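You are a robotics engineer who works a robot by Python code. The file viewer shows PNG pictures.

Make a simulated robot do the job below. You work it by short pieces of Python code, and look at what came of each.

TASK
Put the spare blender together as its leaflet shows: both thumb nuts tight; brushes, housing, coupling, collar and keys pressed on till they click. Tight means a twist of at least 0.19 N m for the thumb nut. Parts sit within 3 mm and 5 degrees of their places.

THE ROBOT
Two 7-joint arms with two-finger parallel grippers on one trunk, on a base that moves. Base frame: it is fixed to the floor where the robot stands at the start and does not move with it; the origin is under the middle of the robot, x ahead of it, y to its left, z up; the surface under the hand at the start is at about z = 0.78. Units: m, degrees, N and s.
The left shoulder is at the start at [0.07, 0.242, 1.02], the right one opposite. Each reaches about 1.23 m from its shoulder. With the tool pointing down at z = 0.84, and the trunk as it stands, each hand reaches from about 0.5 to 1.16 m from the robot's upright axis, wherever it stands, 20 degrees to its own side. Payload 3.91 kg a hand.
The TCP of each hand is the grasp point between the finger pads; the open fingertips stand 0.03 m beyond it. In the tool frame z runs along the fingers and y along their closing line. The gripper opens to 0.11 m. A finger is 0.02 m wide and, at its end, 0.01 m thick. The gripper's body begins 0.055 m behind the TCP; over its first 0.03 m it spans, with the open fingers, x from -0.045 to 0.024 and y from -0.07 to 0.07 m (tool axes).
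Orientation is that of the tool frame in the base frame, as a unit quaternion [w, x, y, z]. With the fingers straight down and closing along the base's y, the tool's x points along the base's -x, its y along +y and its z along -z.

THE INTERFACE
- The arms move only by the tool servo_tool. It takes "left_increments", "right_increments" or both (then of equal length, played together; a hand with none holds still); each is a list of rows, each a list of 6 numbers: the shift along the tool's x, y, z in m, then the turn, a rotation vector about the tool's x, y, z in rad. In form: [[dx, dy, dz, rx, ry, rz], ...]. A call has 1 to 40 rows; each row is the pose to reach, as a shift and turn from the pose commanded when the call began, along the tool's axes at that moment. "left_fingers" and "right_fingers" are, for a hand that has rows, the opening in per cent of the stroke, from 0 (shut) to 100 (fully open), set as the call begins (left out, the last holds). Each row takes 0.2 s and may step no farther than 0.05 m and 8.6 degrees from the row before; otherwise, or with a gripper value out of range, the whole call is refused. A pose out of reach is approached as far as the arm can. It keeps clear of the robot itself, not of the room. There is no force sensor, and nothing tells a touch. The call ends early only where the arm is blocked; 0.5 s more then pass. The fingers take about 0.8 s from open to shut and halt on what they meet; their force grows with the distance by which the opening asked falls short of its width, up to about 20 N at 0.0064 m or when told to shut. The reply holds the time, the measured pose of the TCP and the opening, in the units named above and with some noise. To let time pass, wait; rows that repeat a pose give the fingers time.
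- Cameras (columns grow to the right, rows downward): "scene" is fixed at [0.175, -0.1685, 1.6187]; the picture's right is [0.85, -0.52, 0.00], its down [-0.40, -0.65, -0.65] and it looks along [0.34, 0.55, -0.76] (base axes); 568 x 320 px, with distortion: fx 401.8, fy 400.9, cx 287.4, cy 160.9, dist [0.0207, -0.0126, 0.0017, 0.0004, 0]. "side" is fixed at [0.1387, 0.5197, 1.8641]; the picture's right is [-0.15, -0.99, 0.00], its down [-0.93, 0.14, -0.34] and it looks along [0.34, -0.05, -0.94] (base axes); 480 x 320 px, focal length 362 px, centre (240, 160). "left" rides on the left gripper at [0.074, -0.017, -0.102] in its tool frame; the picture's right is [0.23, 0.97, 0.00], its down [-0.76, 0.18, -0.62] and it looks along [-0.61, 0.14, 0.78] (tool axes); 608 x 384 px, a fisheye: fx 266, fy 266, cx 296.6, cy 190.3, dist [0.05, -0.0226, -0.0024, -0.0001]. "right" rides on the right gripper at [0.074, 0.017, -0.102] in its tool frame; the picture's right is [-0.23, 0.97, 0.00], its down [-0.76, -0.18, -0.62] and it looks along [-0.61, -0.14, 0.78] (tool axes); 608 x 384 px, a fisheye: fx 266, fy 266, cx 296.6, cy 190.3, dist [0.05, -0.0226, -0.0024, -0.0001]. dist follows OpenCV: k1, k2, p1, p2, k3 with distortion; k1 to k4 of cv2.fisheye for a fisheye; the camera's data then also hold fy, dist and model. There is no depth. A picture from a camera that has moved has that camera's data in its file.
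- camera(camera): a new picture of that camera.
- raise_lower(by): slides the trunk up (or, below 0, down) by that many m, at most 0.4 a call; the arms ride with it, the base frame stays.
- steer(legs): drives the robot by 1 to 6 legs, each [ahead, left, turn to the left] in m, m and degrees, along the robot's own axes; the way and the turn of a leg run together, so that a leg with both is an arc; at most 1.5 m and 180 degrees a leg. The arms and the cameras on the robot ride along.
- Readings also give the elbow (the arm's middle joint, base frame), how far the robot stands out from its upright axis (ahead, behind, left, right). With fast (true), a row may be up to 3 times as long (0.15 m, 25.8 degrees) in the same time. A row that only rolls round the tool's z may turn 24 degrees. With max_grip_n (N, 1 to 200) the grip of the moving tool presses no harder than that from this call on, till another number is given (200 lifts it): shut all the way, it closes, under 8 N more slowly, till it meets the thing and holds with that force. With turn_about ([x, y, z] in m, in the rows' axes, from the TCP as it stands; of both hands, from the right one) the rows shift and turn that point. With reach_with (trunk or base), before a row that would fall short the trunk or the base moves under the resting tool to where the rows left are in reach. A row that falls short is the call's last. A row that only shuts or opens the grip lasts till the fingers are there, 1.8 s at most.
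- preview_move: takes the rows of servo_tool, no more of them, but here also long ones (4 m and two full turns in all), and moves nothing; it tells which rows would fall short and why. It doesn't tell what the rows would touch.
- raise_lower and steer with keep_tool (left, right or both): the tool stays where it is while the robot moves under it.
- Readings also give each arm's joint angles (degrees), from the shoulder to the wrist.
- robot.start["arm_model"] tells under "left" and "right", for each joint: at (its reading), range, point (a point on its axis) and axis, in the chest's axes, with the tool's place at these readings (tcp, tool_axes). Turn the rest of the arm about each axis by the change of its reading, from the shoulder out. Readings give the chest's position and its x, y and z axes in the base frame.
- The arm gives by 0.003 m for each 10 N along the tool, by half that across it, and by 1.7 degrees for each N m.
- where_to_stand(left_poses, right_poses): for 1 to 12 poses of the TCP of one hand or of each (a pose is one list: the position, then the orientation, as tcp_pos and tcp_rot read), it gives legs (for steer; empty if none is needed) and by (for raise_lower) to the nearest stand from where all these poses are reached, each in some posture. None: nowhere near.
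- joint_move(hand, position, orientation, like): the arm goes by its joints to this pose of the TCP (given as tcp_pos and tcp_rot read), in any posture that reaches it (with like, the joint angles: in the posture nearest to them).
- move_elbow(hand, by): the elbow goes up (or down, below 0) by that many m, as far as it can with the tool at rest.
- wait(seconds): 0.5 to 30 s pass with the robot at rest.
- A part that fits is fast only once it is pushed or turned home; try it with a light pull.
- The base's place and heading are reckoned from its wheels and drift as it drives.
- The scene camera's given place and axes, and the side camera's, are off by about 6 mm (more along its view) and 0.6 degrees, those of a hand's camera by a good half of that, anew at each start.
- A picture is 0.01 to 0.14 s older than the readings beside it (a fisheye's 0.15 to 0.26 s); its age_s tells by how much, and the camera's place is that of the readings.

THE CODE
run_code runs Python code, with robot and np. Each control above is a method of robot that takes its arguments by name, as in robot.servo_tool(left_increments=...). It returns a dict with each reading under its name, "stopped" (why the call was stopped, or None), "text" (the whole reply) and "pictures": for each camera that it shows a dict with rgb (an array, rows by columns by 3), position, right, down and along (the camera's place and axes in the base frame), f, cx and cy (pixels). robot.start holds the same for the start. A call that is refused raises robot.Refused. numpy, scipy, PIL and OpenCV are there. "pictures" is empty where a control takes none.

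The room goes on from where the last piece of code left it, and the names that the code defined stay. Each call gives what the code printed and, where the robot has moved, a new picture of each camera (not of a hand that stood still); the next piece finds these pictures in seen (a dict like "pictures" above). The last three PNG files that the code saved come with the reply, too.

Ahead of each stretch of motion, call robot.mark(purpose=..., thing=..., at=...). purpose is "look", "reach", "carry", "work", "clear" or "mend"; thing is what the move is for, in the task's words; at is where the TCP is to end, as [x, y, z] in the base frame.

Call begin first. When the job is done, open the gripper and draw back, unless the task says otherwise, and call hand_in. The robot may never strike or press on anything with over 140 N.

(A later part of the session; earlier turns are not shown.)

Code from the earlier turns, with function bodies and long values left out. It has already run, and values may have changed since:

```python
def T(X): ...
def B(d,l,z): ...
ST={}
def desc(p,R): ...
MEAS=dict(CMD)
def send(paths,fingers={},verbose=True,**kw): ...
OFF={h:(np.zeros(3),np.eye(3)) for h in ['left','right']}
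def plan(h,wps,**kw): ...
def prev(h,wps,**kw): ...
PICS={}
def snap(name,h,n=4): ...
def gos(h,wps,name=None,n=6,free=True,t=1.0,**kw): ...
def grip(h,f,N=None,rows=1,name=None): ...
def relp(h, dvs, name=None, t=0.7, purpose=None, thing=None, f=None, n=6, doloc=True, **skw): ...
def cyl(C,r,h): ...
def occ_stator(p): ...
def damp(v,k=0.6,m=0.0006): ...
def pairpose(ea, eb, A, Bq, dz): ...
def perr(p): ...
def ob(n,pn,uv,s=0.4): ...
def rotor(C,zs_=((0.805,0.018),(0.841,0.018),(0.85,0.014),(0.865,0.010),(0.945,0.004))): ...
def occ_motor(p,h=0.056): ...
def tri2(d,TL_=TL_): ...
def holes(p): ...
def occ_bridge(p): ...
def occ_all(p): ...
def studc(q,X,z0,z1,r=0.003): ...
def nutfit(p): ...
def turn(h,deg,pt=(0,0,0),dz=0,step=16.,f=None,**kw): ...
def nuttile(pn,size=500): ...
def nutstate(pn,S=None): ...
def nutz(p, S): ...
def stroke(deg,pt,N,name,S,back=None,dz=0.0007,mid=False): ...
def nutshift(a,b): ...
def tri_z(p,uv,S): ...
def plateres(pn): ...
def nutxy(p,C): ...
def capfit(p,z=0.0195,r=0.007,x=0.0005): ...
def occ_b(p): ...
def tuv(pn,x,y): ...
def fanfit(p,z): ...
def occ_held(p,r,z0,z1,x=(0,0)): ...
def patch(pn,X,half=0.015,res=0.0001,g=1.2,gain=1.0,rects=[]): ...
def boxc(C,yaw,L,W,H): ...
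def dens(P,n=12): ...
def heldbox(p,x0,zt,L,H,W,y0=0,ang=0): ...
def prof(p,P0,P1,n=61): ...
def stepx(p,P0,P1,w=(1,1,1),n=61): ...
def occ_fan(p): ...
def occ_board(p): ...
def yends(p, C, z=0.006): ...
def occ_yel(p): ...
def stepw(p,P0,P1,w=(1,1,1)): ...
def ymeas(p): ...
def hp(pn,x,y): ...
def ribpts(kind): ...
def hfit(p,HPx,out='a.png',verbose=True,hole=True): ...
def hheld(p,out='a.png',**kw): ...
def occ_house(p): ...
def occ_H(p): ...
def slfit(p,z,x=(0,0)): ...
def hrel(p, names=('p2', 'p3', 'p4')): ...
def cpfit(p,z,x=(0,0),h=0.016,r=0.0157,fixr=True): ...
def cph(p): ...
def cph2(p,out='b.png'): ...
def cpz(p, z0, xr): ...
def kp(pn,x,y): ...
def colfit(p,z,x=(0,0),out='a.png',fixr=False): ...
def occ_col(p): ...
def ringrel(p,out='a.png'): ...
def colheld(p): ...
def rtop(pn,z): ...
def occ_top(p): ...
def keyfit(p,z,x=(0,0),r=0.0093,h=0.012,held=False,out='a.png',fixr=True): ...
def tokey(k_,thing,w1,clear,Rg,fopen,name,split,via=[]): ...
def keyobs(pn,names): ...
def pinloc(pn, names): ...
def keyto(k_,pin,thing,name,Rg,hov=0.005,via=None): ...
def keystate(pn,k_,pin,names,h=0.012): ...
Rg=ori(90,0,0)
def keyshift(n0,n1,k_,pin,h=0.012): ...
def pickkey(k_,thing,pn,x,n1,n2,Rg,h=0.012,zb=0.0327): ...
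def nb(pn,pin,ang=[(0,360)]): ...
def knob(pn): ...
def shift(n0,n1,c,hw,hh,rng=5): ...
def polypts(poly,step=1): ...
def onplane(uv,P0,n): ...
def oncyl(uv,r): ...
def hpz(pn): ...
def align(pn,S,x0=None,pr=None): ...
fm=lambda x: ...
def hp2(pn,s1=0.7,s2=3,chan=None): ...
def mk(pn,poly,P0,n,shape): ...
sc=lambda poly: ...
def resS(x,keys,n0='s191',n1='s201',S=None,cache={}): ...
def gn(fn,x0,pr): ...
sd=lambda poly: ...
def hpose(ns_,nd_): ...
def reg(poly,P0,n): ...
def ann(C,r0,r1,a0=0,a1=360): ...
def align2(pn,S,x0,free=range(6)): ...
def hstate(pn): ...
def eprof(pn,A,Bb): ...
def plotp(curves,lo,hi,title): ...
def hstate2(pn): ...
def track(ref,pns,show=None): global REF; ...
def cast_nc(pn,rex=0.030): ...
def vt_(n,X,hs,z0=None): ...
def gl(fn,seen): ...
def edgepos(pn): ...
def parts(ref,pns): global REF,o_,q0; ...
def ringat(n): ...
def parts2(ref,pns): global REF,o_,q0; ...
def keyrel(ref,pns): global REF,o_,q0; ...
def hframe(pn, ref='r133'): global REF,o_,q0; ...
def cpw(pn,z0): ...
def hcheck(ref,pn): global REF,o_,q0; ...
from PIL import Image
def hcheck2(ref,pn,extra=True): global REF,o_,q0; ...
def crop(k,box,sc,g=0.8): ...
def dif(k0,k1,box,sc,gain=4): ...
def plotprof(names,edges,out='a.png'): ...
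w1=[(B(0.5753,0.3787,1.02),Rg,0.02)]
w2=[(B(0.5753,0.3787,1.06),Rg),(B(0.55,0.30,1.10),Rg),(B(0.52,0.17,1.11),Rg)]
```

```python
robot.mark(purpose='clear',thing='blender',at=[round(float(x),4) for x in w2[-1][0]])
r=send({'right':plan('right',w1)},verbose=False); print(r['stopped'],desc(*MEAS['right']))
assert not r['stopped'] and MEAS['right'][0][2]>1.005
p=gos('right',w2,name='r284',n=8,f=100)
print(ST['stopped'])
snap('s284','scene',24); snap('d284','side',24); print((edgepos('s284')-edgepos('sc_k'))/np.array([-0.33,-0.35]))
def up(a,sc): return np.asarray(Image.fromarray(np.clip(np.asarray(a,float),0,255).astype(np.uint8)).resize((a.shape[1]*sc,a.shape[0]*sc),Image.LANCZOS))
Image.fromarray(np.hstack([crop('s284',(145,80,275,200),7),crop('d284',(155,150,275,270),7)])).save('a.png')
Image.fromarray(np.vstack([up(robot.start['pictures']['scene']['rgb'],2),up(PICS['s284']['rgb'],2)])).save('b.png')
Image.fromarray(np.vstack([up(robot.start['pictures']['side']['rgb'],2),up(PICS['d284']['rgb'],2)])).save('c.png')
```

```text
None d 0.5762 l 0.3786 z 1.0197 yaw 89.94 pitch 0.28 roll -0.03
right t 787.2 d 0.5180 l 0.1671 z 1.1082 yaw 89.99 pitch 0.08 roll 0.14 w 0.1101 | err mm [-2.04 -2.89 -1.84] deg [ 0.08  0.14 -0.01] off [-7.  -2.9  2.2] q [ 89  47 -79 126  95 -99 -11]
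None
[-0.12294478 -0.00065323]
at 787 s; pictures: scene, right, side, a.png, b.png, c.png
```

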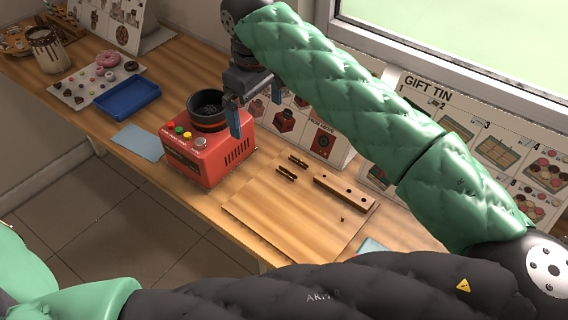

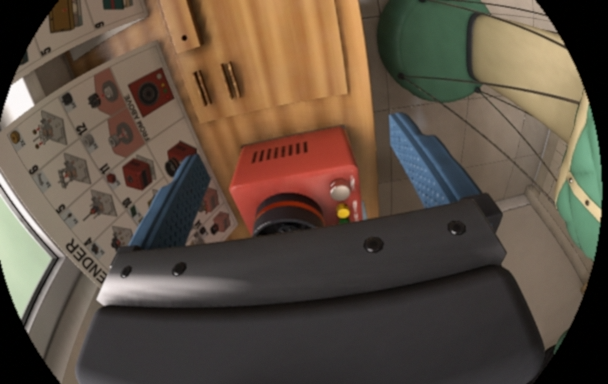

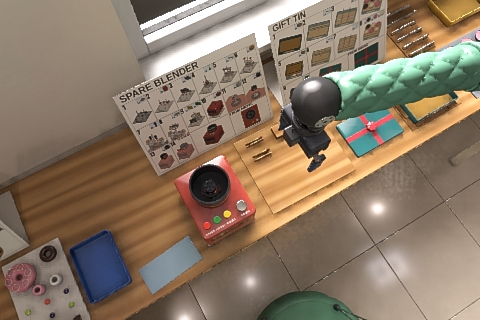

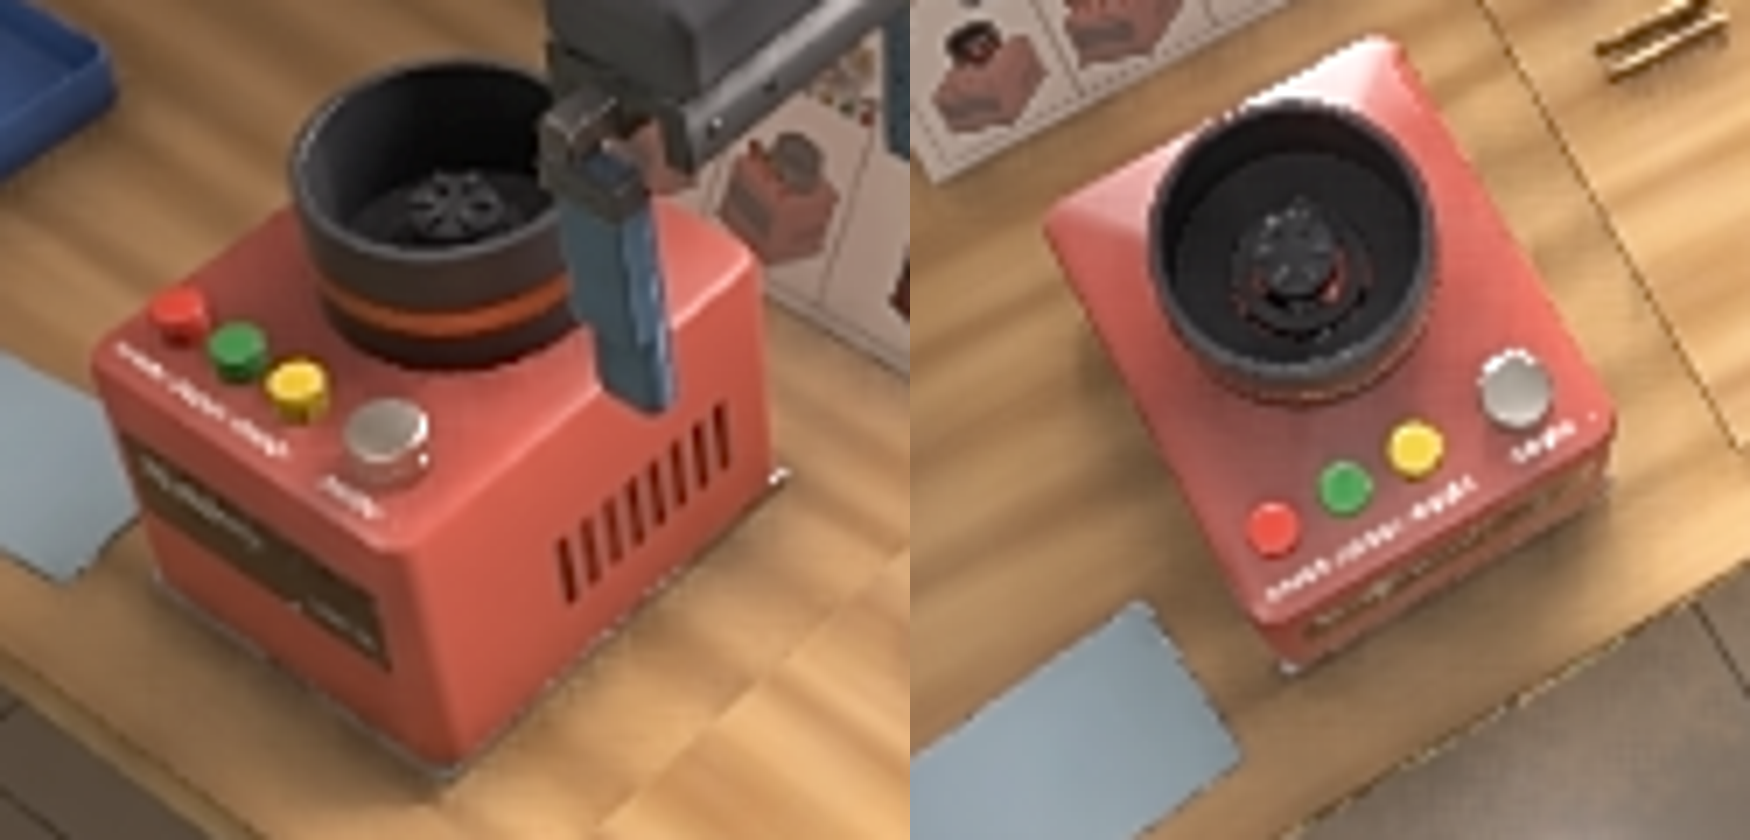

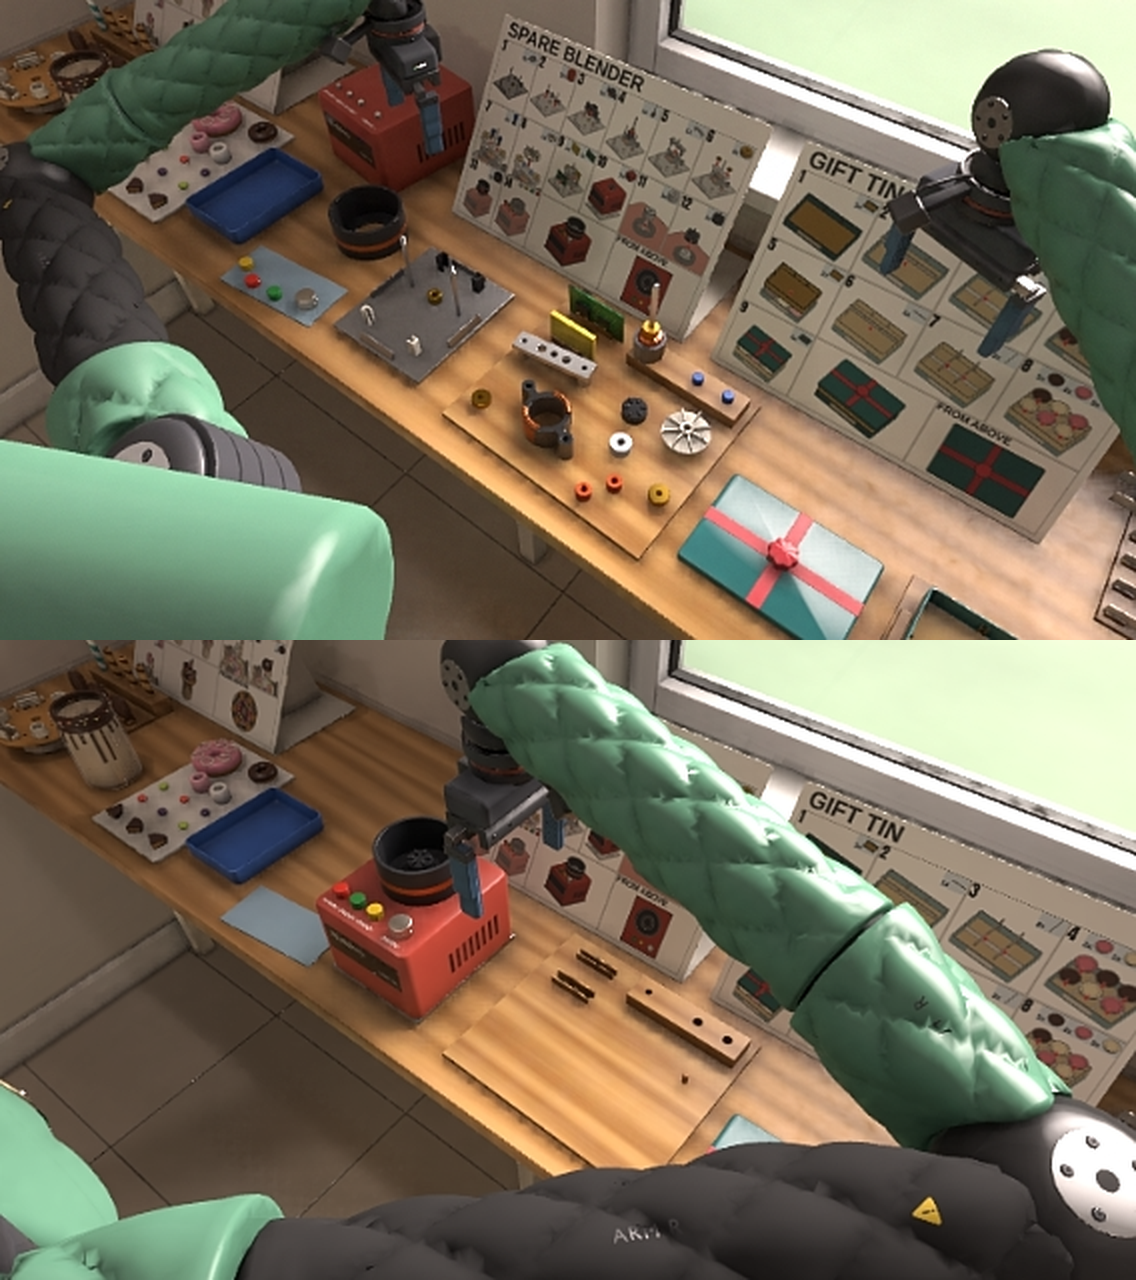

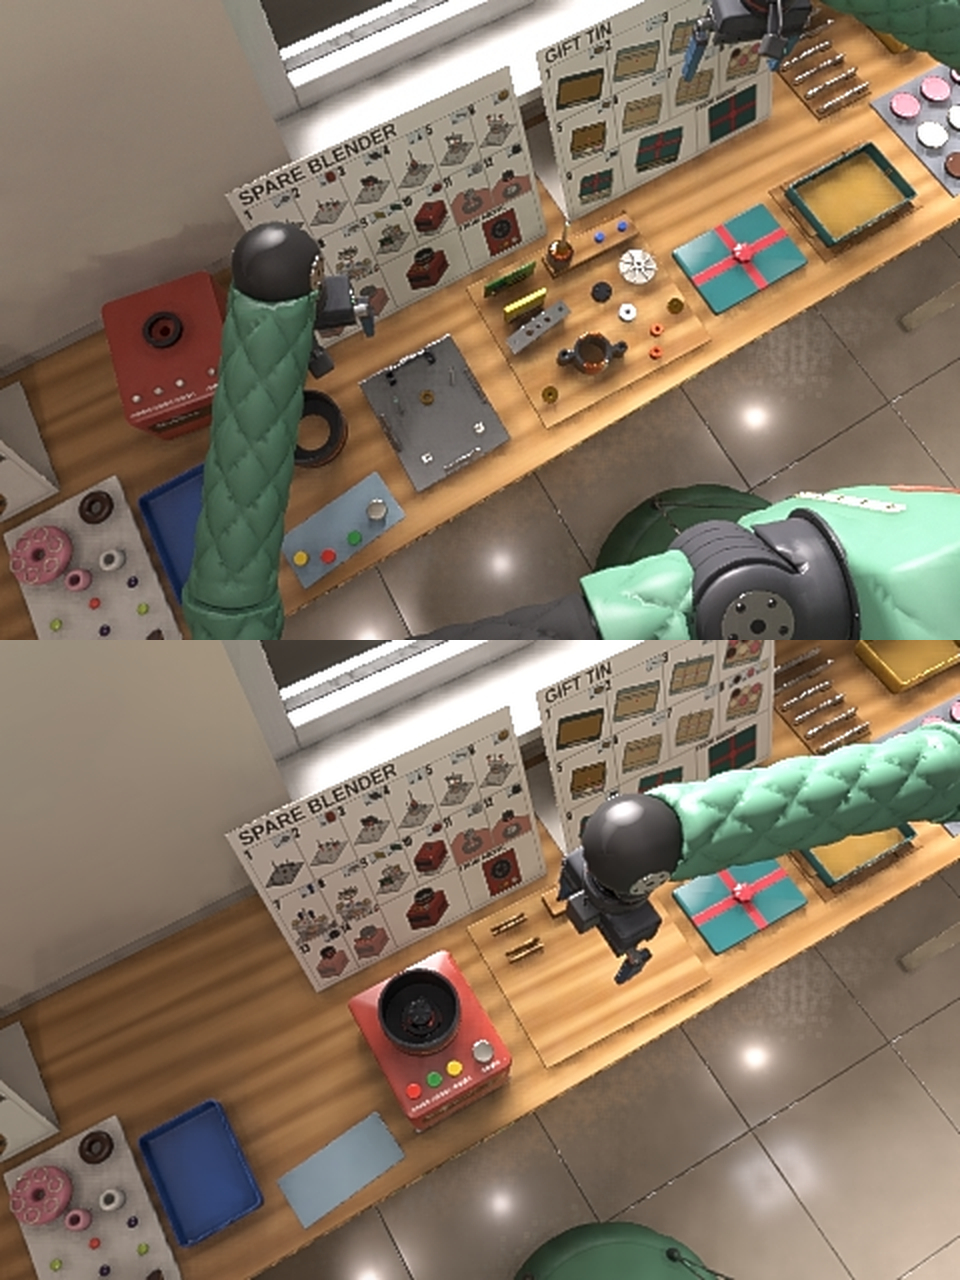

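Request:
hand_in()

```text
Handed in.
```

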